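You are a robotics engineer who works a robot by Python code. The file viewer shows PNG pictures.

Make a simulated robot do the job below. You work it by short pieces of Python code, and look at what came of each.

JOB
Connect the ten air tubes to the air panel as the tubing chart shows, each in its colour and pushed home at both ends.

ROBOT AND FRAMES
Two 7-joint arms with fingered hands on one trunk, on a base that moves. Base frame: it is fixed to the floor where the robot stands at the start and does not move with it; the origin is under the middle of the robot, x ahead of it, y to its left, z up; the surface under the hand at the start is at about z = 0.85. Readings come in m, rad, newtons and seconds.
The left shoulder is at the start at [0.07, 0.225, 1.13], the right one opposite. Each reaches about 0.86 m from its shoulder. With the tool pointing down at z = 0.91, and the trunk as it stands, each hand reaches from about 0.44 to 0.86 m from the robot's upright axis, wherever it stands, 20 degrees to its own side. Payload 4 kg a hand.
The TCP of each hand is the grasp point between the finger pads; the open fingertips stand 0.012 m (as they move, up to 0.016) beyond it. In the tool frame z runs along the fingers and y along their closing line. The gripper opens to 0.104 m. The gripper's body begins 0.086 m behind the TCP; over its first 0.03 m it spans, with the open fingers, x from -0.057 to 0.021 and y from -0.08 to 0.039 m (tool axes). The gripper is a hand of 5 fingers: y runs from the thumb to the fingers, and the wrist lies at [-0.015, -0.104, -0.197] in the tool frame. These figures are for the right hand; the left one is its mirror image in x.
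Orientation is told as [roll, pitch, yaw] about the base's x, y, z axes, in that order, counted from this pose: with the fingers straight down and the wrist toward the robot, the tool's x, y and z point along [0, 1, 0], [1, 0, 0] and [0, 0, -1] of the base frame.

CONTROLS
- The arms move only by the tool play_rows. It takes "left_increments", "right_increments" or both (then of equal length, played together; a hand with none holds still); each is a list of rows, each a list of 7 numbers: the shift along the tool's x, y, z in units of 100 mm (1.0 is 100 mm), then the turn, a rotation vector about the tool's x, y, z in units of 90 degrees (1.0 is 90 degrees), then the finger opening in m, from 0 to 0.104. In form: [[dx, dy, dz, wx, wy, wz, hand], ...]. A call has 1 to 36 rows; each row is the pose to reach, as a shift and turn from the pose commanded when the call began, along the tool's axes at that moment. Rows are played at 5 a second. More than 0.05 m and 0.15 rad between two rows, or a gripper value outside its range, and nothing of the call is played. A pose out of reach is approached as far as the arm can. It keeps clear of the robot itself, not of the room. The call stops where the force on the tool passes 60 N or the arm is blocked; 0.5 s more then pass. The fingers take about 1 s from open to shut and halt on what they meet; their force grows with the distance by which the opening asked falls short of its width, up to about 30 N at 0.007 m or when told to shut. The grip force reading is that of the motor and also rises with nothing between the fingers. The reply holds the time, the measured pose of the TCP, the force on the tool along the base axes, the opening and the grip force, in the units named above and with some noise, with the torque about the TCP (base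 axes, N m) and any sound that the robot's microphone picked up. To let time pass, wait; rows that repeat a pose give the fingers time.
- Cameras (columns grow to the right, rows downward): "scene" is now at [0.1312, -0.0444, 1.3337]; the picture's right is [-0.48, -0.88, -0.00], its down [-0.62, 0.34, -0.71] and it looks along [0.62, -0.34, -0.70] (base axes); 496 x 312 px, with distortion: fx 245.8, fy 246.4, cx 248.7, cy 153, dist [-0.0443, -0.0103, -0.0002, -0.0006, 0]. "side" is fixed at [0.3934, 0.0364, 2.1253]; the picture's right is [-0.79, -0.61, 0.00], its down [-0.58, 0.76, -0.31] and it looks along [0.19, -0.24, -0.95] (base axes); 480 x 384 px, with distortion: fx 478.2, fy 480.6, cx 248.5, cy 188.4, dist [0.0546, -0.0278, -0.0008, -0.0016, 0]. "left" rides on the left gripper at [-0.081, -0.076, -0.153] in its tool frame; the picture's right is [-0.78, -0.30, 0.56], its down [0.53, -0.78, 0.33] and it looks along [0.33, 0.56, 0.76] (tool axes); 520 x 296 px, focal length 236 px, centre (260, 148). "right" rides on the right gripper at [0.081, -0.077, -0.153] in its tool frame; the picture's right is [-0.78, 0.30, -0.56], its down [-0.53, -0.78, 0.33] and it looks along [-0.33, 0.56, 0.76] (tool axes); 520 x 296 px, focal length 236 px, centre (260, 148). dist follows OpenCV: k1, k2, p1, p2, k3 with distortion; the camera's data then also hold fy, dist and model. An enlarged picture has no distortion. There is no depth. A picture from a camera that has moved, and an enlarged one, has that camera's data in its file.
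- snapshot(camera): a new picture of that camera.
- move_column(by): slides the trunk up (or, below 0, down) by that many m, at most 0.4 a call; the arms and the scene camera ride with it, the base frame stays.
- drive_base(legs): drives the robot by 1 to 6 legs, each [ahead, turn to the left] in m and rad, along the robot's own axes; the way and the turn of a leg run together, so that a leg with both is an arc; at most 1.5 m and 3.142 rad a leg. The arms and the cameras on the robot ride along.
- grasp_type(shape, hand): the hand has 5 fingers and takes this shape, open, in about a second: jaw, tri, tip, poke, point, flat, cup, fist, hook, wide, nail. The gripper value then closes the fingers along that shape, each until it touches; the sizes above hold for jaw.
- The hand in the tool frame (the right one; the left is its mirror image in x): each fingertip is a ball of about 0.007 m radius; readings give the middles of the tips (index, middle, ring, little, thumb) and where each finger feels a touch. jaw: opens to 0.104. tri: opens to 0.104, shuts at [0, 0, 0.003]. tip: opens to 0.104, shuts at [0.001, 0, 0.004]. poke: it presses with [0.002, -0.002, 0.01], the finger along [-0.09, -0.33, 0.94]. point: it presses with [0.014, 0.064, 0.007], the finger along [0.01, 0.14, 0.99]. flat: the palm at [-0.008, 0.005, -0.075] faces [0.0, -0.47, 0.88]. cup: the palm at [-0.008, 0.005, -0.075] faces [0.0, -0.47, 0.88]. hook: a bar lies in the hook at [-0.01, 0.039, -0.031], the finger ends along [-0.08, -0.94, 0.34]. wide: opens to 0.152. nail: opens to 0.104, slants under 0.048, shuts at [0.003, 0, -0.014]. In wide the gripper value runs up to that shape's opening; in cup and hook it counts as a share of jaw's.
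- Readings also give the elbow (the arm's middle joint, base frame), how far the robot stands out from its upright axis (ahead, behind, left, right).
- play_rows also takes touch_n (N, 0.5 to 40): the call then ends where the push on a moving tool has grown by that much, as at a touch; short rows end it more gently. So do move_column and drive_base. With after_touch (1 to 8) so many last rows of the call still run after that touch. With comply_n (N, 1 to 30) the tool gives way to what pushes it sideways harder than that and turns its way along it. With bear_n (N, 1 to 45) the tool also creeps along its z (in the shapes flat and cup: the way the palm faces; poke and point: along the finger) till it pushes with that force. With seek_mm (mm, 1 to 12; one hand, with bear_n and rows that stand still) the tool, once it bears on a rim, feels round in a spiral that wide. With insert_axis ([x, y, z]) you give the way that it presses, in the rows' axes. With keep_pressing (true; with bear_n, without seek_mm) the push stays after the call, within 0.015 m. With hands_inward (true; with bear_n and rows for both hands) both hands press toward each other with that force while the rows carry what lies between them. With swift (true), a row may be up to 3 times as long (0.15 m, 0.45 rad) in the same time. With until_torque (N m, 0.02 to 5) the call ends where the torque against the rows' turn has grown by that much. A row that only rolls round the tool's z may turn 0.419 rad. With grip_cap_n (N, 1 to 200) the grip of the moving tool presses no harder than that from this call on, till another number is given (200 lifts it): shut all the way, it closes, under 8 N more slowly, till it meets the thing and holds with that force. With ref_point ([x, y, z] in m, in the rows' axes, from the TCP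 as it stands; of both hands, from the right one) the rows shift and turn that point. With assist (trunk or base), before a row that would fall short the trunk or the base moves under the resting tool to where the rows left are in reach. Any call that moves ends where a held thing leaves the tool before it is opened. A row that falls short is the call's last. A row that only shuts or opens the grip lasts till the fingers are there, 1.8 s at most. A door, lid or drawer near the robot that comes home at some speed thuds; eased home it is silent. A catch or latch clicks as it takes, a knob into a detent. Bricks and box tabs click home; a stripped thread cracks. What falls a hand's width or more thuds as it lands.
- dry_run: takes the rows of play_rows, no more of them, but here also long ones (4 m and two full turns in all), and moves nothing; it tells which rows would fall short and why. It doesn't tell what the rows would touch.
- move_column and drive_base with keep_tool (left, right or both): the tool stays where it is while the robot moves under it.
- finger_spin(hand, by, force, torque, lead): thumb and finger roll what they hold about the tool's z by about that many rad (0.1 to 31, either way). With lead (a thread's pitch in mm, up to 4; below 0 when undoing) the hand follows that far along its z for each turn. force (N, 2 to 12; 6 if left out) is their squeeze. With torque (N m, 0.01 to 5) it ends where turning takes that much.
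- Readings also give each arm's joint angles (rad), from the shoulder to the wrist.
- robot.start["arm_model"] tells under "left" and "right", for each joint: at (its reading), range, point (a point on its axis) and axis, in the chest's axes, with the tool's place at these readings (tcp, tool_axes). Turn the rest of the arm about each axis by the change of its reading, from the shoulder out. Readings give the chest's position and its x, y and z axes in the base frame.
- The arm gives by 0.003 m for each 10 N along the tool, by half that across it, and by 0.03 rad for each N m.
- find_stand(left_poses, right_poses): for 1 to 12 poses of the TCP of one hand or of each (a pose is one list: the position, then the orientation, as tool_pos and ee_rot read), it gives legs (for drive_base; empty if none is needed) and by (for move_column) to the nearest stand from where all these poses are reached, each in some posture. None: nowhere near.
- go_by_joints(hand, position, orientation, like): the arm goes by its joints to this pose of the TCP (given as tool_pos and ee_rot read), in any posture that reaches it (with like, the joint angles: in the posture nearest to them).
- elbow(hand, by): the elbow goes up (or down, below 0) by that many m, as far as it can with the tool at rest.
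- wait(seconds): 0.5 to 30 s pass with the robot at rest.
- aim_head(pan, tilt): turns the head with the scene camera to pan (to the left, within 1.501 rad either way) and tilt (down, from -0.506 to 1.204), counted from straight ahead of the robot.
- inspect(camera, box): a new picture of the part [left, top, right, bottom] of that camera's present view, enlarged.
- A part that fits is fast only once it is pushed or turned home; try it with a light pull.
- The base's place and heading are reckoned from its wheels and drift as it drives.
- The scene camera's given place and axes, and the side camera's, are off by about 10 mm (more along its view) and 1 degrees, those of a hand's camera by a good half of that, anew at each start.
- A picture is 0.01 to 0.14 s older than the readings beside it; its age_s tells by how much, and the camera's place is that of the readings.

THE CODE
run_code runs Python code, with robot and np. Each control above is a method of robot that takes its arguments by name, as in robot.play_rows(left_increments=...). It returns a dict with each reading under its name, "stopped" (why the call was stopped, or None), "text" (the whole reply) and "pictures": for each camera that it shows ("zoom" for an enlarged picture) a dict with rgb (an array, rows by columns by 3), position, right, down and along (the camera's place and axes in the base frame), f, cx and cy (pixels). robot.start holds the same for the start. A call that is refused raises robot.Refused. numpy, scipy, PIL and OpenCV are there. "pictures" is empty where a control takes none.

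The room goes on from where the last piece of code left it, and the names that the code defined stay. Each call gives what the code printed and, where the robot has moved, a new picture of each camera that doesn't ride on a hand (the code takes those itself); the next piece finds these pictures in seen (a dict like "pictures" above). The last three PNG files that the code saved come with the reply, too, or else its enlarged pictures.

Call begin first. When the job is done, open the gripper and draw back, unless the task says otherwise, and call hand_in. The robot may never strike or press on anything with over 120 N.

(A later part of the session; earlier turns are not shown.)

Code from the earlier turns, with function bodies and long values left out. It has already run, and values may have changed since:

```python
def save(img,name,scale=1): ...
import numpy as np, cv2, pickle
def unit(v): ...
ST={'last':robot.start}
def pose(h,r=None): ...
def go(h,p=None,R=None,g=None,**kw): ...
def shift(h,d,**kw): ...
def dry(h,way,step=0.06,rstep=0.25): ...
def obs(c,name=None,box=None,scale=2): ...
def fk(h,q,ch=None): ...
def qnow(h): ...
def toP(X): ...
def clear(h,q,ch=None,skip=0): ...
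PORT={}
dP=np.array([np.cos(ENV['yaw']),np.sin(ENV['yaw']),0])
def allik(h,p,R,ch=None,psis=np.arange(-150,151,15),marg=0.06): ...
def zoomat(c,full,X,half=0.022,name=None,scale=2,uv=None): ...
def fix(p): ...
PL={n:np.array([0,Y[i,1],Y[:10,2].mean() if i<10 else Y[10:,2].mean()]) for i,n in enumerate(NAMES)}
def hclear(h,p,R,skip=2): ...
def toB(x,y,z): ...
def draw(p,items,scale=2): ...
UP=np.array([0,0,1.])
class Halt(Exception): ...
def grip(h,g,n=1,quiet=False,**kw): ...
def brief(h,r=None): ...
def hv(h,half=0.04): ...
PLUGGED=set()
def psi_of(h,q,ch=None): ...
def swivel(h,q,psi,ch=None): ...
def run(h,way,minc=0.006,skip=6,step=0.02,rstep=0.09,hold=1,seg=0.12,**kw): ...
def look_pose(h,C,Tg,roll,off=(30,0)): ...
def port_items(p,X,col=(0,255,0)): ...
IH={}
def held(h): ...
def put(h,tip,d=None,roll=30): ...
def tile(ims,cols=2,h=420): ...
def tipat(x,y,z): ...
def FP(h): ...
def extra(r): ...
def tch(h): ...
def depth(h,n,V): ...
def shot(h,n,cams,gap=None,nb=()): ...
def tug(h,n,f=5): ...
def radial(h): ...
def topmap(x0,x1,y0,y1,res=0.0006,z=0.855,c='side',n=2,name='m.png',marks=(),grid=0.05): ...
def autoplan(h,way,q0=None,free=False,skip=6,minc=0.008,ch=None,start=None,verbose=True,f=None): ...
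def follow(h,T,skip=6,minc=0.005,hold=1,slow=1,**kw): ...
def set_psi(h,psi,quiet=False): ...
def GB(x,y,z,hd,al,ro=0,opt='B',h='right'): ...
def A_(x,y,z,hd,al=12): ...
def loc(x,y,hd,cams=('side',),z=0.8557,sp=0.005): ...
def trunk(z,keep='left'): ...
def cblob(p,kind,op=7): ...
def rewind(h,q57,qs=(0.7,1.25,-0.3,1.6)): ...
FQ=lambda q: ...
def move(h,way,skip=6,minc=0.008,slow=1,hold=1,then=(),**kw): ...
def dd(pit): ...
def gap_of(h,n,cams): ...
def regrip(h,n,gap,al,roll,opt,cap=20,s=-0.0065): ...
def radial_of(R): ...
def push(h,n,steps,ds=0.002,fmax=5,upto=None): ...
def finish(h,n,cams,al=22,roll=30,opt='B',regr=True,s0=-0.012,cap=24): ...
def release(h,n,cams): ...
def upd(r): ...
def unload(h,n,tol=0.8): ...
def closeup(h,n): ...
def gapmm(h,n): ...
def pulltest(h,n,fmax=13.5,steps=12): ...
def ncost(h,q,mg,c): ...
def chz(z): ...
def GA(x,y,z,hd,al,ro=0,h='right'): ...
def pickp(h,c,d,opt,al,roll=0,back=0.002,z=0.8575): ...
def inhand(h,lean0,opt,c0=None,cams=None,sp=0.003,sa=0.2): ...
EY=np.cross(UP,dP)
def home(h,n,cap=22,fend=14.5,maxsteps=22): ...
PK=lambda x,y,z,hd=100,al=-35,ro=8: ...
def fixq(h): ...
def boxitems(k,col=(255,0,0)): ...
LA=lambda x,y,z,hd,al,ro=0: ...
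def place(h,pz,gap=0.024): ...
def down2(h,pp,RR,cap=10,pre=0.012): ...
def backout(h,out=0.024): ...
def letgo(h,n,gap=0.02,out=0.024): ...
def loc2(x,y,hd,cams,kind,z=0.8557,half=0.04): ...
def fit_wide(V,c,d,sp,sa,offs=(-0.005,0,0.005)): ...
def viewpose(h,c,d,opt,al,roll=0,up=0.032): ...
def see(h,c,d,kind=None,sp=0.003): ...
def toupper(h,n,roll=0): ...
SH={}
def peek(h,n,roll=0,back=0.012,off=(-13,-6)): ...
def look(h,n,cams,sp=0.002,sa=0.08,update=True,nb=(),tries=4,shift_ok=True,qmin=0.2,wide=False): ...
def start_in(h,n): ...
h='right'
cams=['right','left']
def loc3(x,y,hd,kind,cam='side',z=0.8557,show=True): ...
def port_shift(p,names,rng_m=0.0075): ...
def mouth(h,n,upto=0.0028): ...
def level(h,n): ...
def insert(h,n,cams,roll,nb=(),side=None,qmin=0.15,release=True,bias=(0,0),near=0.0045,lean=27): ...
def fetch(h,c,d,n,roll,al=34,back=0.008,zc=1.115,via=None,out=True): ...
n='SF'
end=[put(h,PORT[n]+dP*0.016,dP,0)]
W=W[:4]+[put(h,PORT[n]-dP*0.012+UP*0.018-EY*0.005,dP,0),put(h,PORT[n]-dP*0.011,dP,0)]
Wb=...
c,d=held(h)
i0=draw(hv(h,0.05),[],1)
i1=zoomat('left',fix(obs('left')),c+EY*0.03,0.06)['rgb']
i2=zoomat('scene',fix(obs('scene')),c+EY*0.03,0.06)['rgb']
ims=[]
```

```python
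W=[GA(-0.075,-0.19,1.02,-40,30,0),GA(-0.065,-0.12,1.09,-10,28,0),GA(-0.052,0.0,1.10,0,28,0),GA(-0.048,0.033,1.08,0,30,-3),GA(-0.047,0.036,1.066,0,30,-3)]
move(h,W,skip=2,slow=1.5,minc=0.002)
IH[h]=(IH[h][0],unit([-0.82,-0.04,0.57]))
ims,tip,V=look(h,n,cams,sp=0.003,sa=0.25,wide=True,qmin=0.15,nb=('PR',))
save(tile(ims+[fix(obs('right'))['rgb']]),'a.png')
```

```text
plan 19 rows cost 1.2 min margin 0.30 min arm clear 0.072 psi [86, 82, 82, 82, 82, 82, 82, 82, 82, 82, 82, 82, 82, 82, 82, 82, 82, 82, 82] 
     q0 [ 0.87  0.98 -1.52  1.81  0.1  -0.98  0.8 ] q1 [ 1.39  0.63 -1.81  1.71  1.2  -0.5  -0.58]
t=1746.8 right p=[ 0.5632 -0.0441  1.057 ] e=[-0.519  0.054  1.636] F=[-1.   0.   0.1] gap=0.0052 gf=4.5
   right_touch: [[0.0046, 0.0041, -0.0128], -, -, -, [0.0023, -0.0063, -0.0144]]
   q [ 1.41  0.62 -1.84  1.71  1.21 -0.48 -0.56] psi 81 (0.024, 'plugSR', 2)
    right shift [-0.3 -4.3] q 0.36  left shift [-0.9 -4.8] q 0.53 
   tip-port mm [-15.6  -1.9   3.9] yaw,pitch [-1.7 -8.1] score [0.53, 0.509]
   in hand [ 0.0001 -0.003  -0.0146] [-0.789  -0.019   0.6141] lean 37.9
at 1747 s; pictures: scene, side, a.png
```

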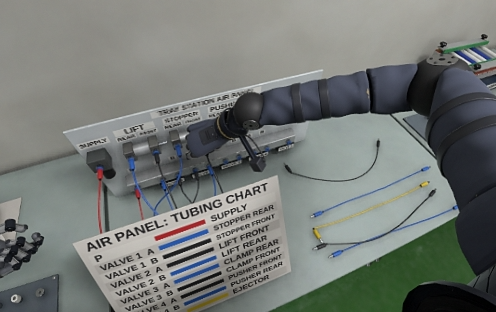

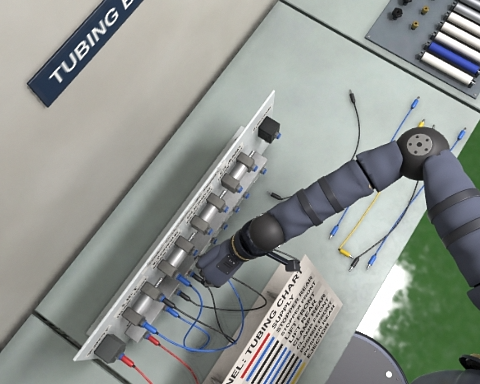

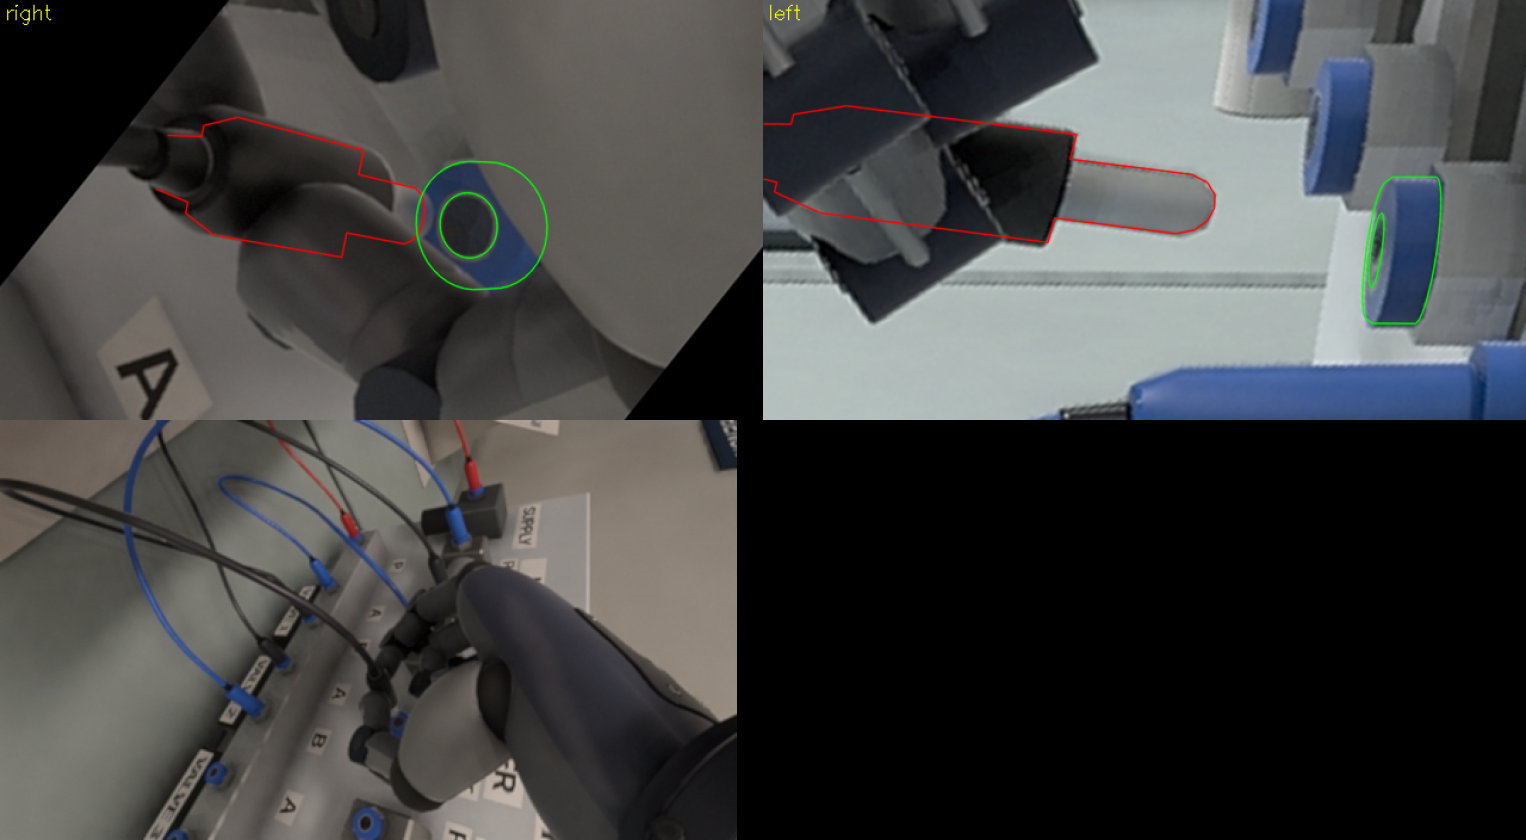

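```python
def insert(h,n,cams,roll,nb=(),side=None,qmin=0.15,release=True,bias=(0,0),near=0.0045,lean=(27,31)):
    side=side or cams[1:2]; L=np.degrees(np.arcsin(IH[h][1][2])); pit=dd(float(np.clip(np.clip(L,*lean)-L,-9,9)))
    tgt=put(h,PORT[n]-dP*near,pit,roll); hc=hclear(h,*tgt,2)
    if hc[0]<0.002: raise Halt(f'hand too near {hc}')
    go(h,*tgt,step=0.004,rstep=0.05,hold=3,quiet=True); SH.clear()
    for k in range(2):
        ims,tip,V=look(h,n,cams,sp=0.0015,sa=0.06,nb=nb,qmin=qmin)
        if np.hypot(tip[1],tip[2])<0.0018 or k==1: break
        c,d=held(h); shift(h,PORT[n]-dP*near-(c+d*0.029),step=0.004,hold=3,quiet=True)
    if np.hypot(tip[1],tip[2])>0.003: save(tile(ims),'a.png'); raise Halt('far off')
    c,d=held(h); shift(h,PORT[n]-dP*0.002+EY*bias[0]+UP*bias[1]-(c+d*0.029),step=0.004,hold=3,quiet=True)
    if not mouth(h,n):
        i1=shot(h,n,cams); shift(h,-dP*0.004,step=0.003,hold=2,quiet=True); save(tile(ims+i1),'a.png'); raise Halt('met the collar')
    level(h,n); grip(h,0.0,n=4,grip_cap_n=13,quiet=True); s=push(h,n,5,0.002,fmax=5.5,upto=0.0115)
    g,i1=gap_of(h,n,side); print('   stem showing %.1f'%(g*1000)); c,d=held(h)
    if g>0.011 or (toP(c+d*0.029)[0]-PL[n])[0]<0.0075: save(tile(ims+shot(h,n,cams)),'a.png'); raise Halt('not in')
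    s=home(h,n) or s
    if s and release: letgo(h,n)
    save(tile(ims+i1+shot(h,n,side)),'a.png'); print('   SNAP' if s else '   NO SNAP',sorted(PLUGGED)); return s
insert(h,n,cams,-3,nb=('PR',))
```

```text
right shift [-0.2 -0.9] q 0.30  left shift [-1.2 -4.4] q 0.50 
   tip-port mm [-4.6  1.1 -0. ] yaw,pitch [ 1.1 -6. ] score [0.568, 0.568]
   in hand [-0.0008 -0.0027 -0.0148] [-0.7968 -0.0052  0.6042] lean 37.2
   mouth -0.5:-0.1 | 2.2:0.6 | 2.5:-0.1 | 4.1:1.3
   level by mm [-0.2  0.6 -3.3]
   push (mm:N) 7.4:2.8 | 7.5:4.7 | 11.1:3.8 | 11.2:4.8 | 12.8:5.9  F [-5.9  0.3 -0. ] gf 12.3 gap 0.005
   stem showing 5.2
   ** 1764.3 heard: snap
   home (mm:N) 13.0:8.3 | 12.4:10.0 | 14.0:11.4 | 18.6:9.2* | 18.6:10.5* | 18.6:13.6* | 19.0:16.3*  F [-16.3  -1.1  -0.2] gf 22.3 gap 0.0049
   unloaded [0.  0.6 0.9]
t=1775.5 right p=[ 0.5799 -0.0414  1.0709] e=[-0.543  0.044  1.67 ] F=[ 0.6 -0.1  0.6] gap=0.0207 gf=0.1
   q [ 1.436  0.609 -1.827  1.663  1.351 -0.469 -0.724] psi 81 (0.025, 'plugSR', 2)
   SNAP ['1A', '1B', '2A', '2B', 'LF', 'LR', 'P', 'SF', 'SR', 'SUP']
at 1775 s; pictures: scene, side, a.png
```

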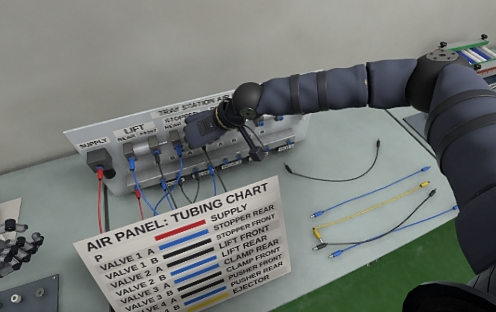

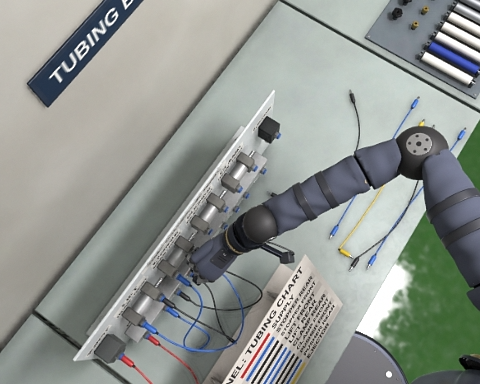

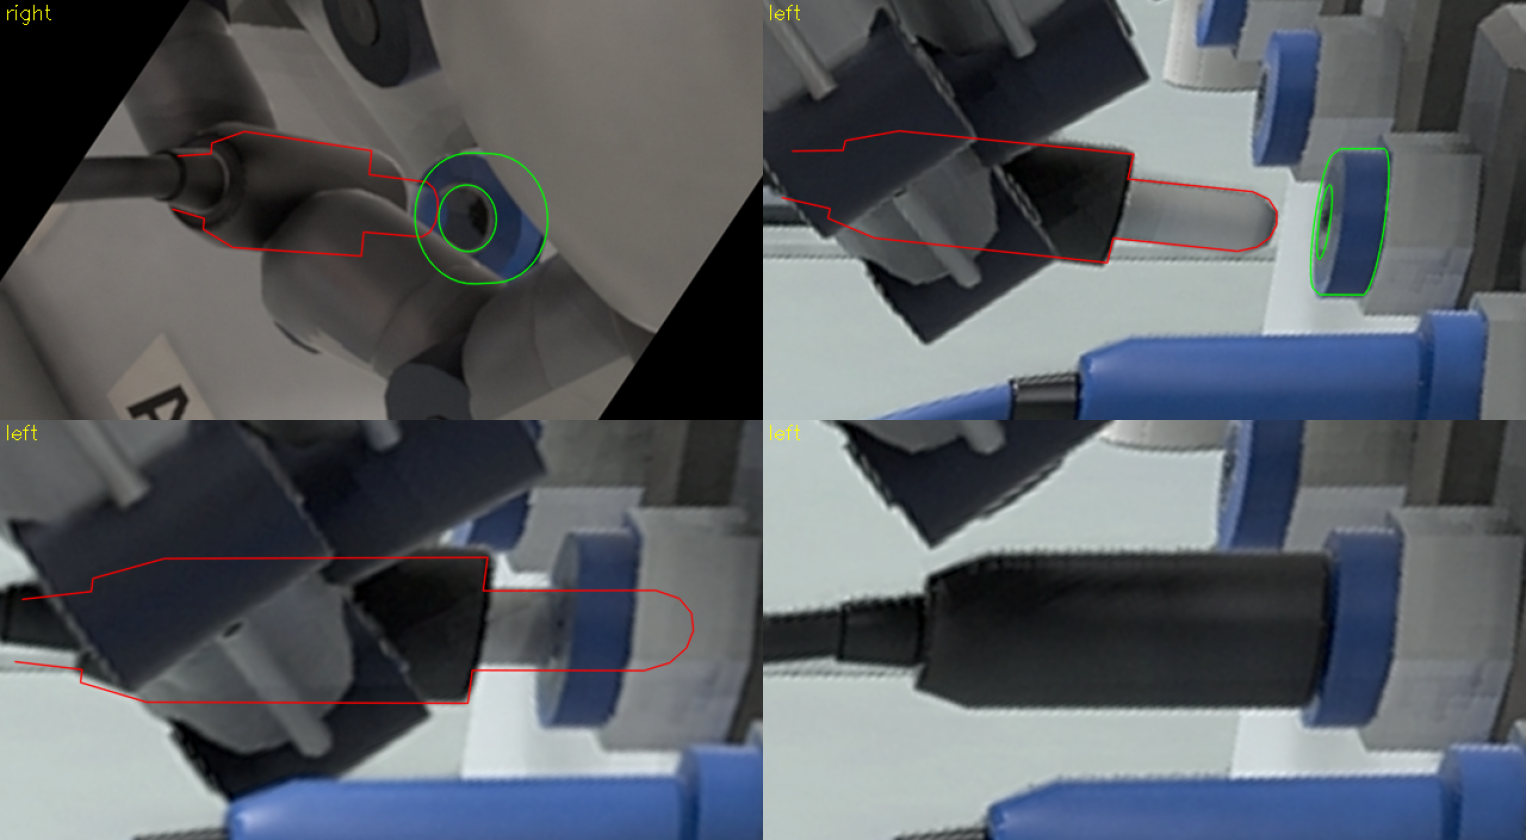

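```python
move(h,[GA(-0.055,0.02,1.125,0,27,-3),GA(-0.06,-0.16,1.15,0,27,0),GA(-0.08,-0.40,1.2,-50,25,0),GA(-0.0,-0.62,1.25,-90,25,10)],skip=2,minc=0.003)
OBS_L=look_pose('left',toB(-0.07,0.58,1.11),PORT['3B']-dP*0.01,-5)[:2]; print(toP(OBS_L[0]))
move('left',[OBS_L],skip=0)
topmap(-0.43,0.1,-0.8,0.15,res=0.0006,c='side',n=2,name='m.png')
l=fix(obs('left')); z=fix(zoomat('left',l,PORT['4A']-dP*0.02,0.045))
save(draw(z,sum([port_items(z,PORT[k]) for k in ('3A','3B','4A','4B','5')],[]),2),'a.png')
```

```text
plan 28 rows cost 2.1 min margin 0.30 min arm clear 0.129 psi [81, 82, 82, 82, 82, 82, 82, 82, 82, 82, 82, 82, 82, 82] 
     q0 [ 1.44  0.61 -1.83  1.66  1.35 -0.47 -0.72] q1 [ 1.7   1.13 -1.81  0.76  1.7  -0.61 -0.56]
t=1783.0 right p=[ 0.648  -0.7041  1.239 ] e=[-0.432 -0.173  0.069] F=[-0.4  0.5  1.3] gap=0.0207 gf=0.1
   q [ 1.56  1.14 -1.54  0.78  1.54 -0.67 -0.53] psi 91 (0.239, 'plate', 22)
[[-0.1635  0.4109  1.0457]]
   plan 4 rows cost 0.2 min margin 0.30 min arm clear 0.136 psi [82, 82, 82, 82] 
     q0 [ 0.12  1.38 -0.51  1.67  2.41 -1.14  1.49] q1 [ 0.24  1.22 -0.71  1.43  2.35 -1.22  1.31]
t=1784.3 left p=[0.4124 0.3196 1.0463] e=[ 2.288  1.469 -2.338] F=[-0.5 -0.7  0.2] gap=0.0199 gf=0.1
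   q [ 0.15  1.18 -0.57  1.44  2.28 -1.25  1.35] psi 87 (0.067, 'stand2', 22)
at 1784 s; pictures: scene, side, m.png, a.png
```

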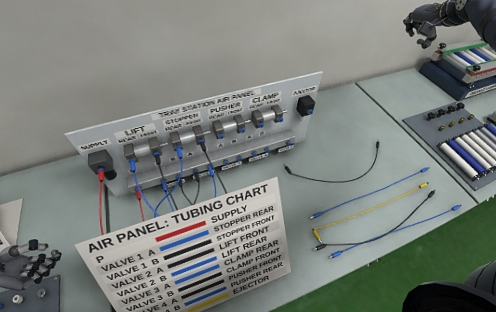

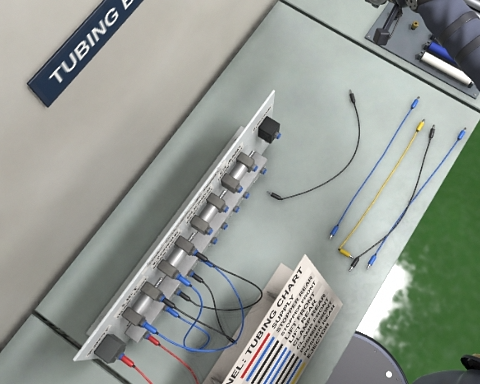

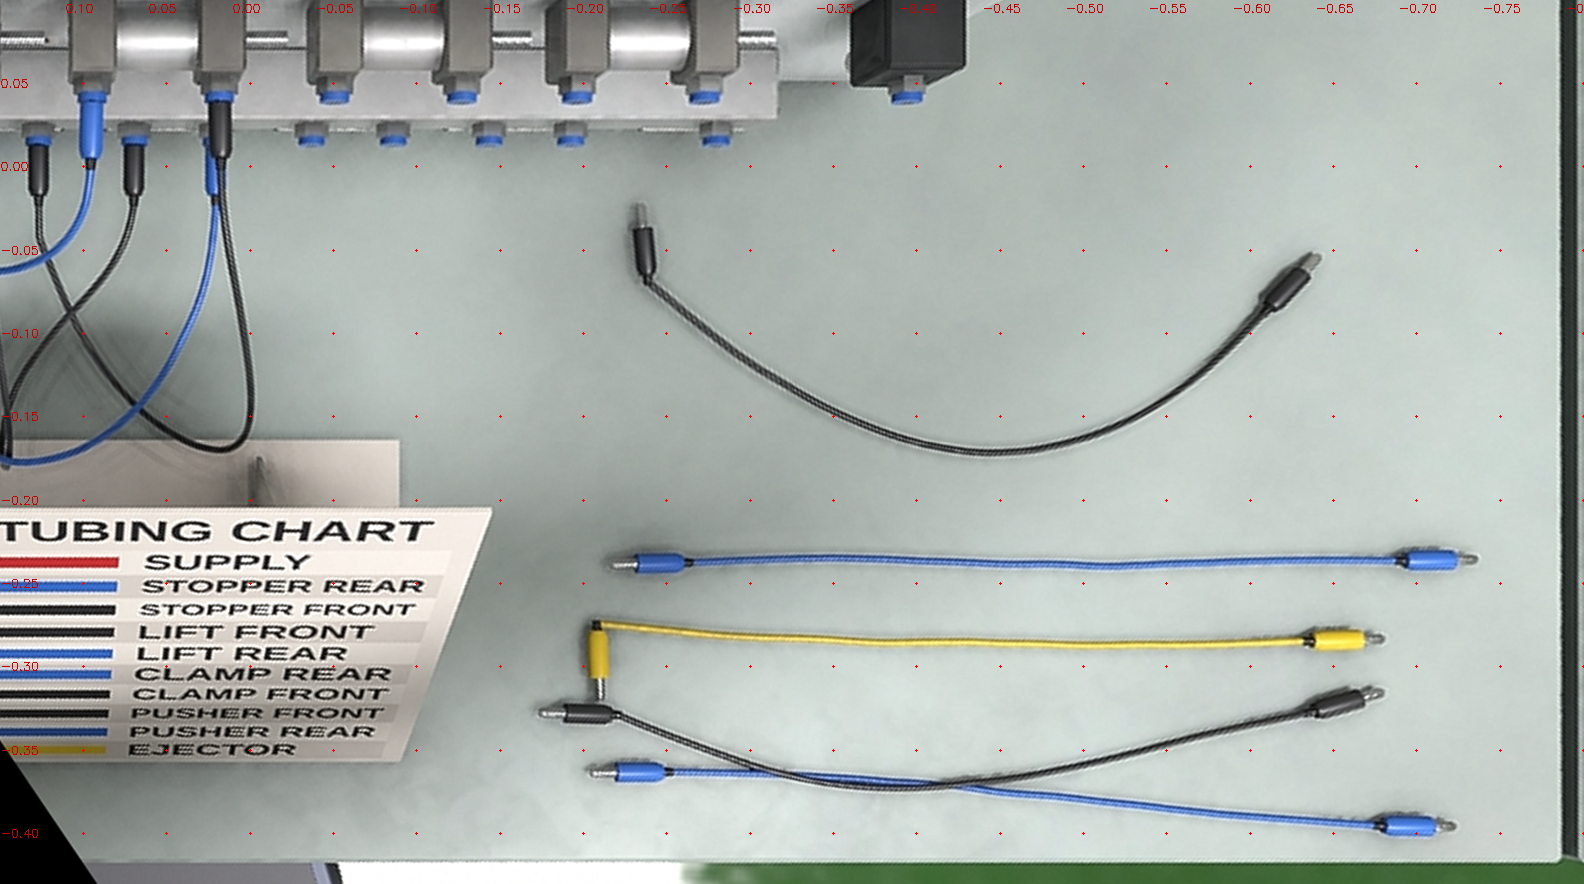

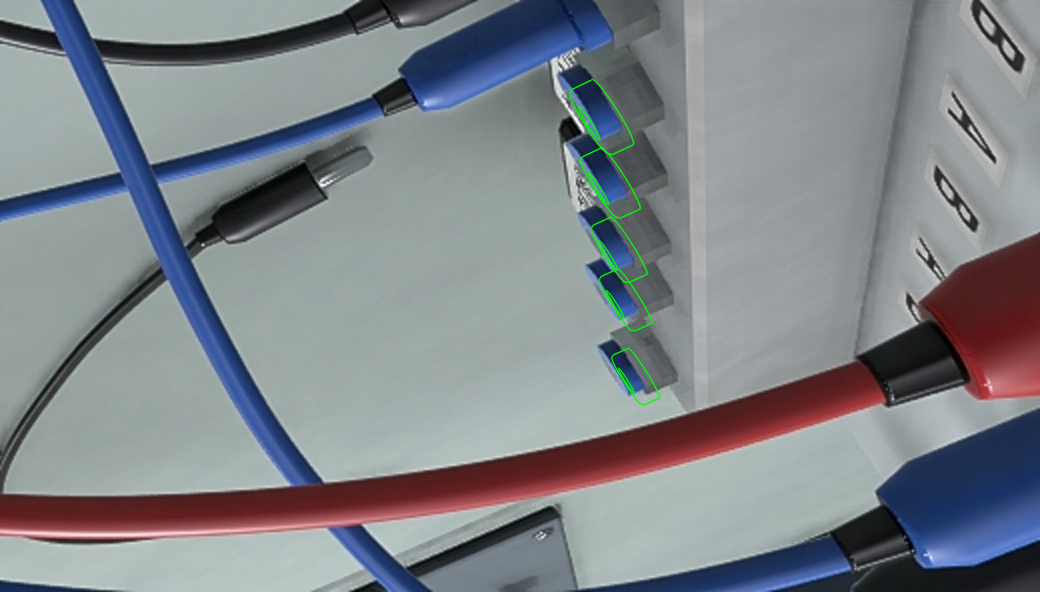

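```python
n='3A'
c,d,i0=loc3(-0.236,-0.71,-90,'blue')
pp,RR=pickp(h,c,d,'A',34,0,0.008)
IH[h]=(np.array([-0.001,-0.0015,-0.009]),unit([-0.89,-0.02,0.45]))
HANG=[GA(-0.235,-0.66,0.97,-90,42,0),GA(-0.22,-0.54,1.18,-80,55,5),GA(-0.195,-0.43,1.33,-60,60,10),GA(-0.185,-0.425,1.385,-45,60,10)]
def tolower(n,roll=18): return [put(h,PORT[n]-dP*0.022+UP*0.02-EY*0.03,dP,roll),put(h,PORT[n]-dP*0.011,dP,roll)]
DOWN=[GA(-0.18,-0.405,1.32,-35,58,10),GA(-0.15,-0.30,1.24,-15,48,12),GA(-0.10,-0.19,1.12,-5,36,15),GA(-0.07,-0.10,1.0,0,28,18)]+tolower(n)
pre=[(pp+UP*0.15,RR),(pp+UP*0.02,RR)]
for z in (1.38,1.30):
    T=autoplan(h,pre+[(pp,RR)]+HANG+DOWN+[put(h,PORT[n]+dP*0.016,dP,18)],skip=2,minc=0.001,f=FQ,ch=chz(z),free=True)
T=autoplan(h,pre+[(pp,RR)]+HANG+DOWN+[put(h,PORT[n]+dP*0.016,dP,18)],skip=2,minc=0.001,f=FQ)
```

```text
sleeve at [-0.2363 -0.7081  0.8557] heading -89.4 size [11.6 29.1]
   no posture at row 6 of 57 [-0.2348 -0.7108  0.8479]
   plan 57 rows cost 10.8 min margin 0.30 min arm clear 0.064 psi [90, 90, 90, 105, 112, 120, 127, 120, 112, 97, 90, 90] 
     q0 [-0.55  1.34  0.43  1.15  1.37 -0.53 -0.75] q1 [ 1.07  0.74 -1.52  1.38  2.39 -0.52 -1.9 ]
   no posture at row 17 of 69 [-0.2348 -0.7108  0.8679]
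at 1784 s; pictures: 2453_zoom.png
```

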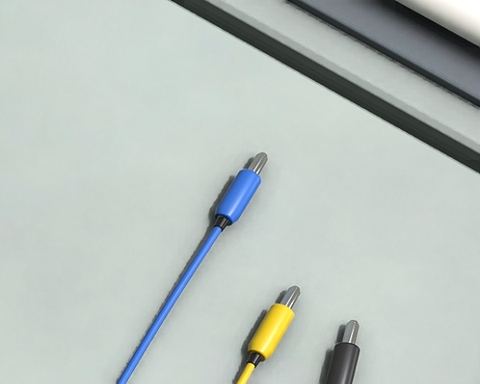

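```python
trunk(1.30,'both'); fixq('right'); fixq('left')
grip(h,0.023,n=1,quiet=True)
move(h,pre,skip=2,minc=0.001,then=[(pp,RR)]+HANG+DOWN)
i1=down2(h,pp,RR,cap=10)
move(h,HANG,skip=2,slow=1.5,then=DOWN); upd(robot.wait(seconds=3))
save(tile(i1+[draw(hv(h,0.04),[],1)]),'a.png')
```

```text
trunk 1.3002 None (0.066, 'stand2', 22) (0.237, 'plate', 22)
   plan 68 rows cost 13.4 min margin 0.30 min arm clear 0.091 psi [100, 105, 97, 90, 90, 112, 120, 127, 120, 105, 97, 97] 
     q0 [ 1.78  1.09 -1.53  0.7   1.49 -0.88 -0.59] q1 [ 0.91  0.79 -1.32  1.5   2.13 -0.54 -1.73]
t=1828.3 right p=[ 0.3752 -0.8329  0.9017] e=[-0.616  0.012 -0.001] F=[ 0.4 -0.5 -0.7] gap=0.0226 gf=0.0
Traceback (most recent call last):
  File "code202", line 3, in <module>
    move(h,pre,skip=2,minc=0.001,then=[(pp,RR)]+HANG+DOWN)
    ~~~~^^^^^^^^^^^^^^^^^^^^^^^^^^^^^^^^^^^^^^^^^^^^^^^^^^
  File "code89", line 8, in move
    follow(h,T,skip=skip,minc=min(minc,0.005),slow=slow,hold=hold,**kw)
    ~~~~~~^^^^^^^^^^^^^^^^^^^^^^^^^^^^^^^^^^^^^^^^^^^^^^^^^^^^^^^^^^^^^
Halt: fell short
at 1828 s; pictures: scene, side
```

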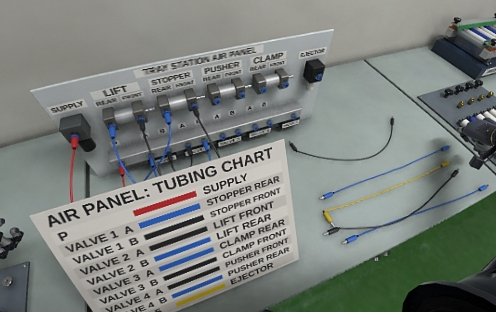

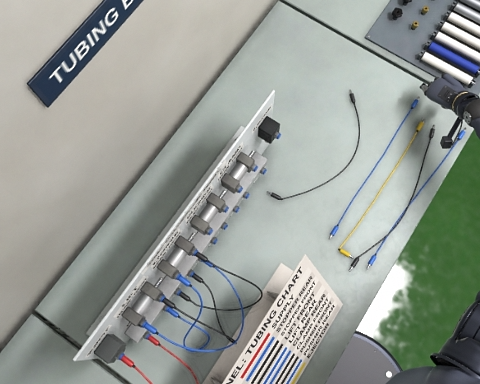

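```python
print(ST['last']['text']); print(psi_of(h,qnow(h)))
for z in (1.22,1.30):
    print(z,[(int(s[0]),s[1].round(2)) for s in allik(h,pp,RR,chz(z),np.arange(45,151,15)) if s[1][5]<0 and s[1][1]<1.7])
```

```text
time: 1828.3
left_tool_pos: [0.4127, 0.3201, 1.0455]
left_ee_rot: [2.285, 1.469, -2.342]
left_ft_force: [0.4, 0.4, 0.5]
left_ft_torque: [0.03, -0.01, -0.02]
left_finger_gap: 0.0199
left_grasp_force: 0.0
left_shape: nail
left_fingertips: [[-0.003, 0.0169, -0.0136], [0.0082, -0.0044, -0.0473], [0.0243, -0.0069, -0.0554], [0.0357, -0.0086, -0.0623], [-0.0021, -0.0173, -0.0147]]
left_joint angles: [0.192, 1.475, -0.531, 1.684, 2.487, -1.229, 1.492]
left_elbow: [0.0951, 0.5522, 1.2382]
right_tool_pos: [0.3752, -0.8329, 0.9017]
right_ee_rot: [-0.616, 0.012, -0.001]
right_ft_force: [0.4, -0.5, -0.7]
right_ft_torque: [0.0, -0.02, -0.05]
right_finger_gap: 0.0226
right_grasp_force: 0.0
right_shape: nail
right_fingertips: [[0.0028, 0.0196, -0.0133], [-0.0085, -0.0044, -0.047], [-0.0251, -0.0067, -0.0552], [-0.0361, -0.0096, -0.0626], [0.0026, -0.0189, -0.0149]]
right_joint angles: [-0.4, 1.267, 0.175, 0.997, 1.414, -0.368, -0.82]
right_elbow: [0.0489, -0.5427, 1.1804]
right joints allow a turn about the tool's z of: [0.0, -0.873]
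trunk travel left (down, up): [-0.771, 0.169]
robot x, y, heading: [-0.0007, -0.0024, -0.001]
stands out: [0.436, 0.27, 0.611, 0.856]
chest position: [0.0006, -0.0004, 1.2761]
chest axes: [[1.0, -0.0002, 0.0], [0.0002, 1.0, 0.0], [0.0, 0.0, 1.0]]
head pan, tilt: [-0.298, 0.901]
85.31614339387292
1.22 [(60, array([ 0.29,  1.48, -0.9 ,  1.02,  1.97, -0.16, -0.98])), (75, array([-0.18,  1.38, -0.21,  1.02,  1.62, -0.29, -0.85])), (90, array([-0.22,  1.25,  0.06,  1.02,  1.41, -0.42, -0.87])), (105, array([-0.17,  1.13,  0.24,  1.02,  1.24, -0.55, -0.94])), (120, array([-0.09,  1.01,  0.4 ,  1.02,  1.09, -0.67, -1.03])), (135, array([ 0.01,  0.9 ,  0.55,  1.02,  0.94, -0.78, -1.13])), (150, array([ 0.12,  0.8 ,  0.7 ,  1.02,  0.79, -0.88, -1.25]))]
1.3 [(45, array([ 0.72,  1.29, -1.62,  0.74, -2.65, -0.15, -2.46])), (60, array([ 0.41,  1.27, -1.07,  0.74,  2.74, -0.15, -1.81])), (75, array([ 0.2 ,  1.21, -0.63,  0.74,  2.1 , -0.22, -1.4 ])), (90, array([ 0.1 ,  1.12, -0.29,  0.74,  1.73, -0.31, -1.27])), (105, array([ 0.07,  1.03, -0.02,  0.74,  1.48, -0.4 , -1.26])), (120, array([ 0.09,  0.94,  0.21,  0.74,  1.28, -0.5 , -1.31])), (135, array([ 0.13,  0.86,  0.42,  0.74,  1.09, -0.59, -1.38])), (150, array([ 0.2 ,  0.78,  0.62,  0.74,  0.92, -0.67, -1.46]))]
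at 1828 s; pictures: none, as the robot has not moved
```

```python
dry(h,[(pp+UP*0.05,RR),(pp+UP*0.02,RR),(pp,RR)],step=0.03,rstep=0.1)
print(clear(h,qnow(h))[:3])
```

```text
every row is in reach
right fingertips at the last pose, as now bent (base frame): [[0.435, -0.793, 0.858], [0.411, -0.786, 0.892], [0.409, -0.795, 0.908], [0.407, -0.8, 0.92], [0.397, -0.795, 0.859]]
[(0.054, 'table', 0), (0.316, 'chart', 39), (0.341, 'rib', 39)]
at 1828 s; pictures: scene, side
```

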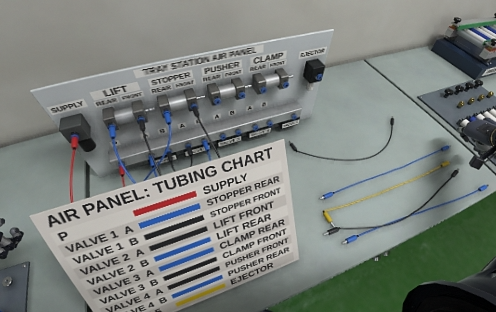

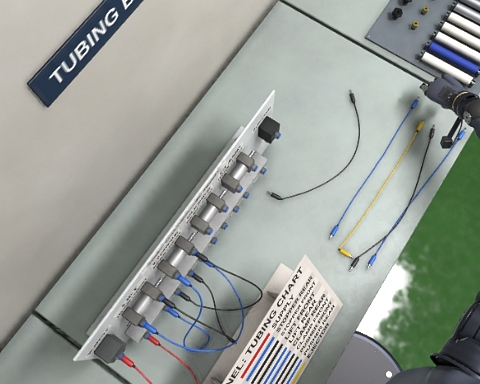

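```python
def set_psi(h,psi,quiet=False):
    for i in range(2):
        q=qnow(h); p0=pose(h)[0]
        if abs(psi_of(h,q)-psi)<3: break
        dz=fk(h,swivel(h,q,psi))[2][3,2]-fk(h,q)[2][3,2]
        if abs(dz)<0.01: break
        r=upd(robot.elbow(hand=h,by=float(dz))); e=np.linalg.norm(pose(h)[0]-p0)
        if e>0.004:
            upd(robot.wait(seconds=1.0)); print('   elbow moved the tool by %.3f, after a wait %.3f'%(e,np.linalg.norm(pose(h)[0]-p0)))
        if r['stopped']:
            print('elbow:',r['stopped'])
            if 'left the tool' in r['stopped'] or 'force' in r['stopped']: raise Halt(r['stopped'])
            break
    if not quiet: print('   psi %.0f'%psi_of(h,qnow(h)),qnow(h))
upd(robot.wait(seconds=1)); brief(h)
run(h,[(pp+UP*0.05,RR),(pp+UP*0.02,RR)],skip=2,step=0.012,hold=2,minc=0.001,touch_n=5)
i1=down2(h,pp,RR,cap=10)
T=autoplan(h,HANG+DOWN,skip=2,f=FQ)
print([(int(t[2]),t[3][:3].round(2)) for t in T[::3]])
save(tile(i1),'a.png')
```

```text
t=1829.3 right p=[ 0.3751 -0.8325  0.9016] e=[-0.616  0.012 -0.001] F=[-0.4  0.1 -0.5] gap=0.0226 gf=0.0
t=1833.8 right p=[ 0.4146 -0.8058  0.866 ] e=[-0.593  0.004  0.083] F=[ 0.3 -0.3  0.1] gap=0.0226 gf=0.1
   q [-0.075  1.152 -0.003  0.906  1.426 -0.415 -1.028] psi 96 (0.021, 'table', 2)
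t=1837.3 right p=[ 0.4175 -0.8042  0.8474] e=[-0.594  0.004  0.08 ] F=[0.  0.2 0. ] gap=0.0226 gf=0.1
   right_touch: [[0.0059, 0.0141, -0.0072], -, -, -, -]
   stopped in row 9 (right hand): the force on the tool changed by as much as was asked; the commanded pose now lies on the row's line, as far along as the tool got
   off the wanted place mm (panel) [ 0.6 -0.2 -0.5]
t=1842.6 right p=[ 0.4175 -0.8049  0.858 ] e=[-0.594  0.002  0.081] F=[ 0.2 -0.7 -0.3] gap=0.0062 gf=4.8
   right_touch: [[0.0031, 0.0042, -0.0121], -, -, -, [0.0035, -0.0072, -0.0128]]
   plan 49 rows cost 10.4 min margin 0.30 min arm clear 0.091 psi [98, 97, 105, 112, 120, 127, 127, 127, 120, 105, 97, 97, 97] 
     q0 [-0.04  1.13 -0.01  0.87  1.43 -0.41 -1.06] q1 [ 0.95  0.82 -1.32  1.55  2.08 -0.55 -1.64]
[(98, array([-0.04,  1.13, -0.01])), (97, array([-0.48,  1.17,  0.4 ])), (97, array([-0.79,  1.18,  0.74])), (112, array([-0.66,  1.06,  0.87])), (112, array([-0.78,  1.1 ,  1.06])), (120, array([-0.65,  1.13,  1.13])), (127, array([-0.45,  1.19,  1.13])), (127, array([-0.54,  1.32,  1.32])), (127, array([-0.66,  1.35,  1.45])), (127, array([-0.44,  1.26,  1.14])), (127, array([-0.12,  1.21,  0.74])), (112, array([-0.1 ,  1.32,  0.43])), (105, array([ 0.41,  1.32, -0.29])), (97, array([ 0.85,  1.26, -0.92])), (97, array([ 0.89,  1.1 , -1.09])), (97, array([ 0.92,  0.95, -1.21])), (97, array([ 0.95,  0.82, -1.32]))]
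at 1843 s; pictures: scene, side, a.png
```

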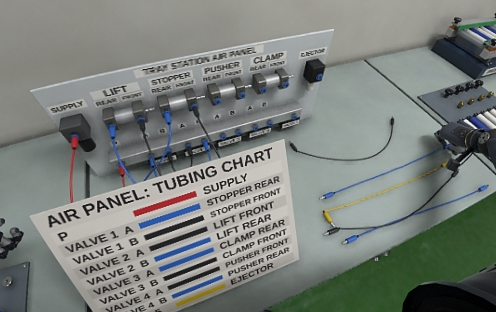

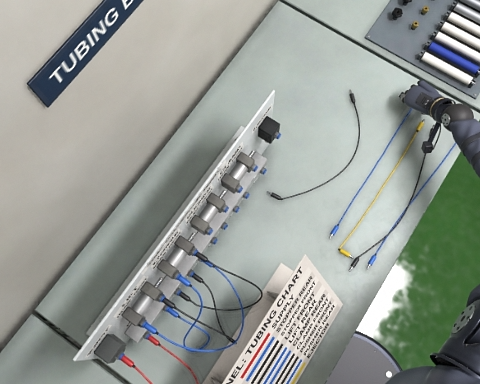

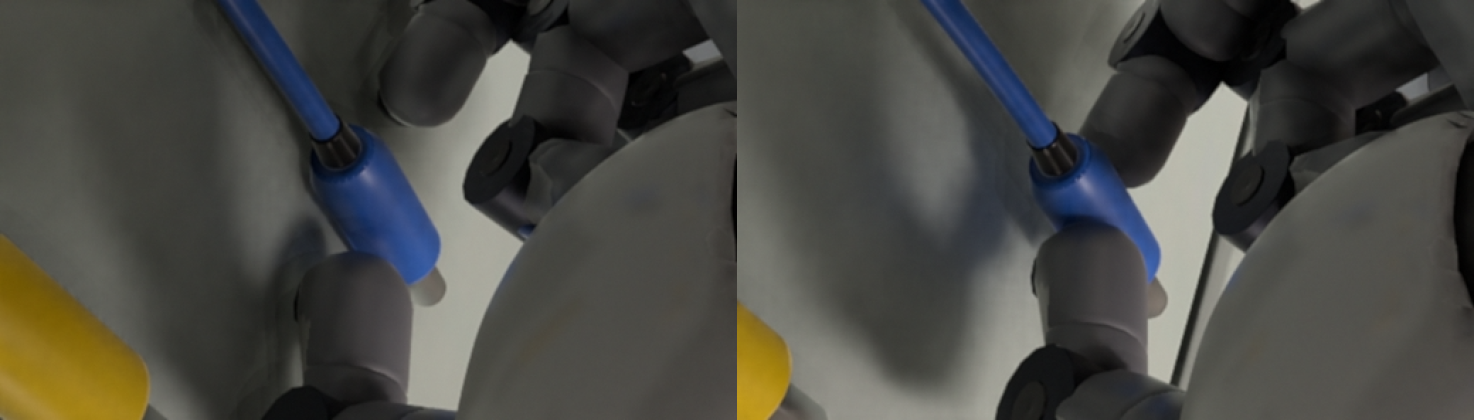

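```python
L1=[GA(-0.22,-0.66,0.96,-90,40,0)]
for al,hd,xh,yh in ((50,-45,-0.16,-0.40),(45,-60,-0.16,-0.40),(50,-70,-0.17,-0.42),(50,-20,-0.16,-0.38)):
    HANG=[GA(-0.22,-0.66,1.11,-90,40,0),GA(-0.19,-0.52,1.25,(hd-90)/2,al,5),GA(xh,yh,1.385,hd,al,10)]
    DOWN=[GA(xh-0.01,yh+0.02,1.32,hd*0.8,al,10),GA(-0.14,-0.29,1.24,hd*0.4,44,12),GA(-0.10,-0.19,1.12,-5,34,15),GA(-0.07,-0.10,1.0,0,28,18)]+tolower(n)
    T=autoplan(h,HANG+DOWN,skip=2,f=FQ,ch=chz(1.43),free=True)
    if T: print([(int(t[2]),*map(float,t[3][:2].round(1))) for t in T[::3]])
```

```text
plan 40 rows cost 6.0 min margin 0.34 min arm clear 0.083 psi [105, 105, 112, 112, 112, 105, 97, 90, 82, 82] 
     q0 [-0.37  1.12  0.41  1.35 -2.34  0.62  2.66] q1 [ 0.91  0.59 -1.65  1.08 -0.25  0.52  0.64]
[(105, -0.4, 1.1), (105, -0.6, 1.1), (105, -0.8, 1.1), (112, -0.7, 1.1), (112, -0.8, 1.2), (112, -0.8, 1.2), (112, -0.7, 1.1), (105, -0.6, 1.2), (97, -0.2, 1.3), (90, 0.5, 1.3), (90, 0.7, 1.1), (82, 0.9, 1.0), (82, 0.9, 0.8), (82, 0.9, 0.6)]
   plan 40 rows cost 6.0 min margin 0.34 min arm clear 0.081 psi [97, 105, 112, 112, 112, 105, 97, 97, 97, 97] 
     q0 [-0.45  1.2   0.38  1.35  0.82 -0.56 -0.38] q1 [ 0.76  0.58 -1.34  1.08  2.46 -0.59 -2.27]
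[(97, -0.4, 1.2), (97, -0.8, 1.2), (105, -0.8, 1.1), (112, -0.7, 1.1), (112, -0.7, 1.2), (112, -0.7, 1.3), (112, -0.6, 1.1), (105, -0.6, 1.2), (97, -0.3, 1.3), (97, 0.3, 1.2), (97, 0.5, 1.1), (97, 0.6, 0.9), (97, 0.7, 0.7), (97, 0.8, 0.6)]
   plan 39 rows cost 6.7 min margin 0.27 min arm clear 0.081 psi [90, 97, 105, 112, 112, 112, 105, 105, 97, 97, 97, 97, 97] 
     q0 [-0.53  1.27  0.35  1.35  0.82 -0.5  -0.27] q1 [ 0.76  0.58 -1.34  1.08  2.46 -0.59 -2.27]
[(90, -0.5, 1.3), (97, -0.7, 1.2), (105, -0.7, 1.1), (112, -0.6, 1.1), (112, -0.6, 1.2), (112, -0.7, 1.2), (105, -0.8, 1.2), (105, -0.5, 1.2), (97, -0.1, 1.3), (97, 0.4, 1.2), (97, 0.6, 1.0), (97, 0.7, 0.8), (97, 0.7, 0.7)]
   plan 39 rows cost 5.8 min margin 0.35 min arm clear 0.083 psi [105, 105, 112, 112, 112, 112, 105, 97, 90, 90, 90, 82, 82] 
     q0 [-0.37  1.12  0.41  1.35 -2.34  0.62  2.66] q1 [ 0.91  0.59 -1.65  1.08 -0.25  0.52  0.64]
[(105, -0.4, 1.1), (105, -0.7, 1.1), (112, -0.7, 1.0), (112, -0.8, 1.1), (112, -0.8, 1.2), (112, -0.7, 1.3), (105, -0.8, 1.2), (97, -0.5, 1.3), (90, 0.2, 1.4), (90, 0.6, 1.2), (90, 0.7, 1.1), (82, 0.9, 0.9), (82, 0.9, 0.7)]
at 1843 s; pictures: none, as the robot has not moved
```

```python
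move(h,L1,skip=2,slow=1.5)
trunk(1.43,'left'); fixq('left')
HANG=[GA(-0.19,-0.52,1.25,-75,48,5),GA(-0.165,-0.40,1.385,-55,50,10)]
DOWN=[GA(-0.175,-0.385,1.32,-45,50,10),GA(-0.14,-0.29,1.24,-22,44,12),GA(-0.10,-0.19,1.12,-5,34,15),GA(-0.07,-0.10,1.0,0,28,18)]+tolower(n)
move(h,HANG,skip=2,slow=1.5,then=DOWN); upd(robot.wait(seconds=3))
save(tile([draw(hv(h,0.04),[],1),obs('scene',None,[200,60,480,260])['rgb']]),'a.png')
```

```text
plan 5 rows cost 0.8 min margin 0.30 min arm clear 0.149 psi [98, 97, 97, 97, 97] 
     q0 [-0.04  1.13 -0.01  0.87  1.43 -0.41 -1.06] q1 [-0.46  1.2   0.39  1.36  0.82 -0.57 -0.38]
t=1844.1 right p=[ 0.43   -0.7635  0.9507] e=[-0.698 -0.001  0.066] F=[-0.6  0.3 -0.4] gap=0.0062 gf=4.6
   right_touch: [[0.0019, 0.0032, -0.0118], -, -, -, [0.0029, -0.0073, -0.0128]]
   q [-0.51  1.25  0.38  1.36  0.82 -0.53 -0.31] psi 93 (0.105, 'table', 2)
   trunk 1.4301 None (0.066, 'stand2', 22) (0.279, 'table', 10)
   plan 40 rows cost 6.3 min margin 0.30 min arm clear 0.080 psi [93, 105, 112, 112, 112, 105, 97, 97, 97, 97] 
     q0 [-0.51  1.24  0.38  1.36  0.82 -0.53 -0.32] q1 [ 0.76  0.58 -1.34  1.08  2.47 -0.59 -2.27]
t=1851.0 right p=[ 0.4752 -0.4998  1.3788] e=[-0.868 -0.177  0.68 ] F=[-1.3  0.5 -0.5] gap=0.0057 gf=3.9
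   right_touch: [[0.0008, 0.0027, -0.008], -, -, -, [-0.0009, -0.0079, -0.0068]]
   q [-0.62  1.24  1.07  2.17  1.14 -0.98 -0.55] psi 116 (0.296, 'plate', 2)
at 1854 s; pictures: scene, side, a.png
```

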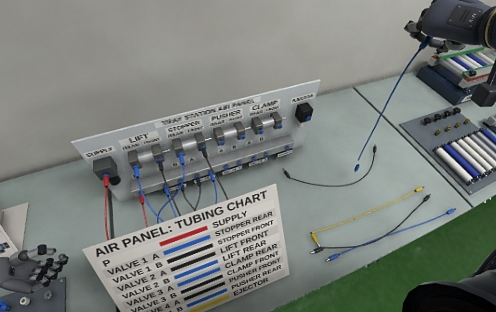

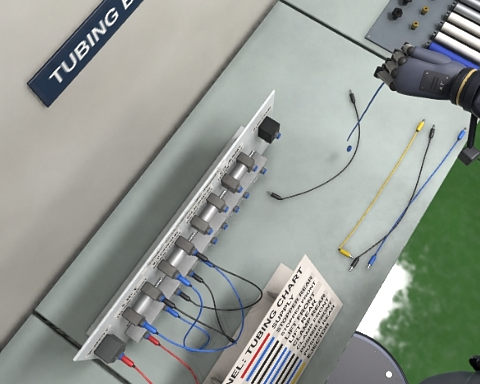

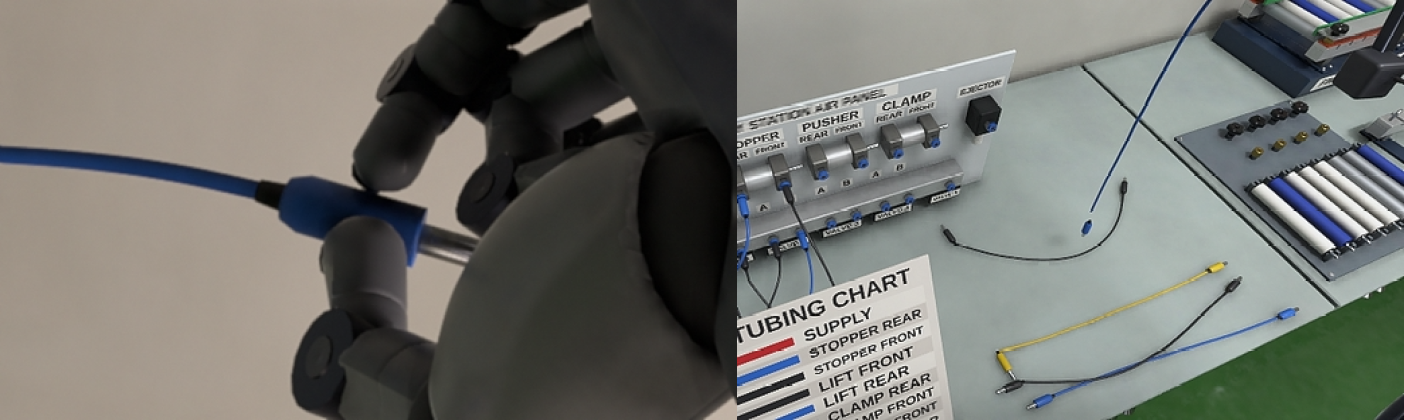

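```python
import inspect as _i
p=robot.snapshot(camera='scene')['pictures']['scene']; q=robot.snapshot(camera='side')['pictures']['side']
from PIL import Image
Image.fromarray(p['rgb']).resize((992,624),Image.LANCZOS).save('a.png')
Image.fromarray(q['rgb']).resize((960,768),Image.LANCZOS).save('b.png')
print(toP(pose('right')[0]),toP(pose('left')[0]))
```

```text
[[-0.1559 -0.4115  1.3785]] [[-0.1625  0.411   1.0455]]
at 1858 s; pictures: a.png, b.png
```

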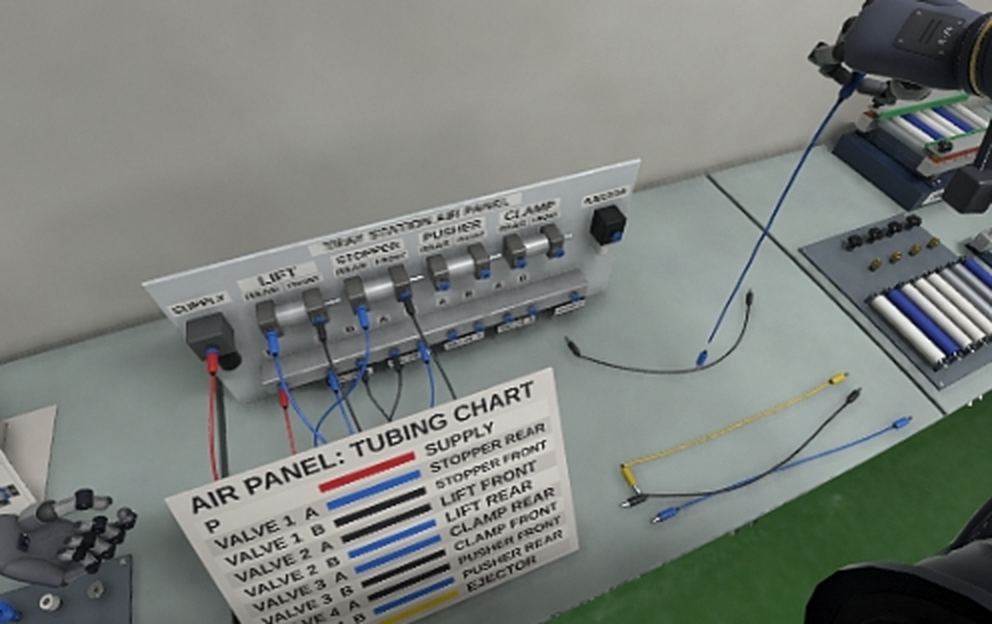

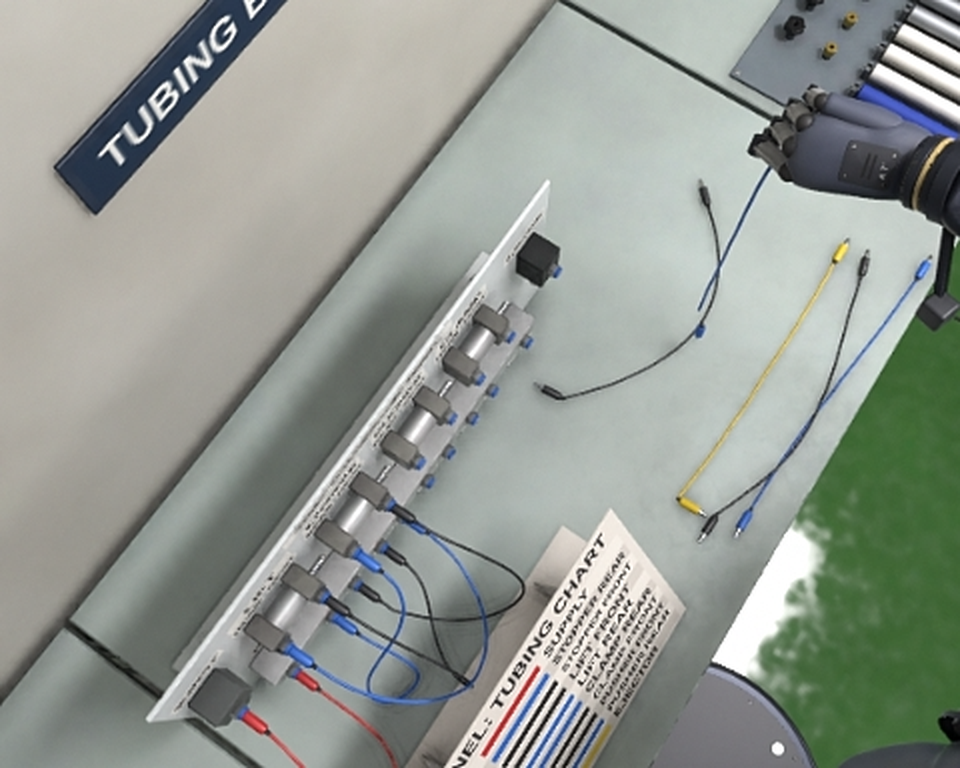

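```python
move(h,DOWN[:1],skip=2,slow=2,minc=0.002,then=DOWN[1:3]+[GA(-0.06,-0.09,0.89,0,12,0)])
topmap(-0.43,0.05,-0.75,0.0,name='a.png')
```

```text
plan 24 rows cost 3.9 min margin 0.30 min arm clear 0.062 psi [116, 112, 112, 105, 105, 97, 90, 90, 90, 90, 90, 90] 
     q0 [-0.62  1.24  1.07  2.17  1.14 -0.98 -0.55] q1 [ 0.88  0.54 -1.49  0.93  2.06 -0.73 -1.8 ]
t=1862.7 right p=[ 0.466  -0.4803  1.3157] e=[-0.872 -0.174  0.857] F=[ 0.4 -0.4 -0.4] gap=0.0051 gf=5.0
   right_touch: [[-0.0016, 0.003, -0.0081], -, -, -, [-0.0004, -0.008, -0.0071]]
   q [-0.7   1.09  1.    2.19  1.28 -0.81 -0.85] psi 114 (0.261, 'plate', 2)
at 1863 s; pictures: scene, side, a.png
```

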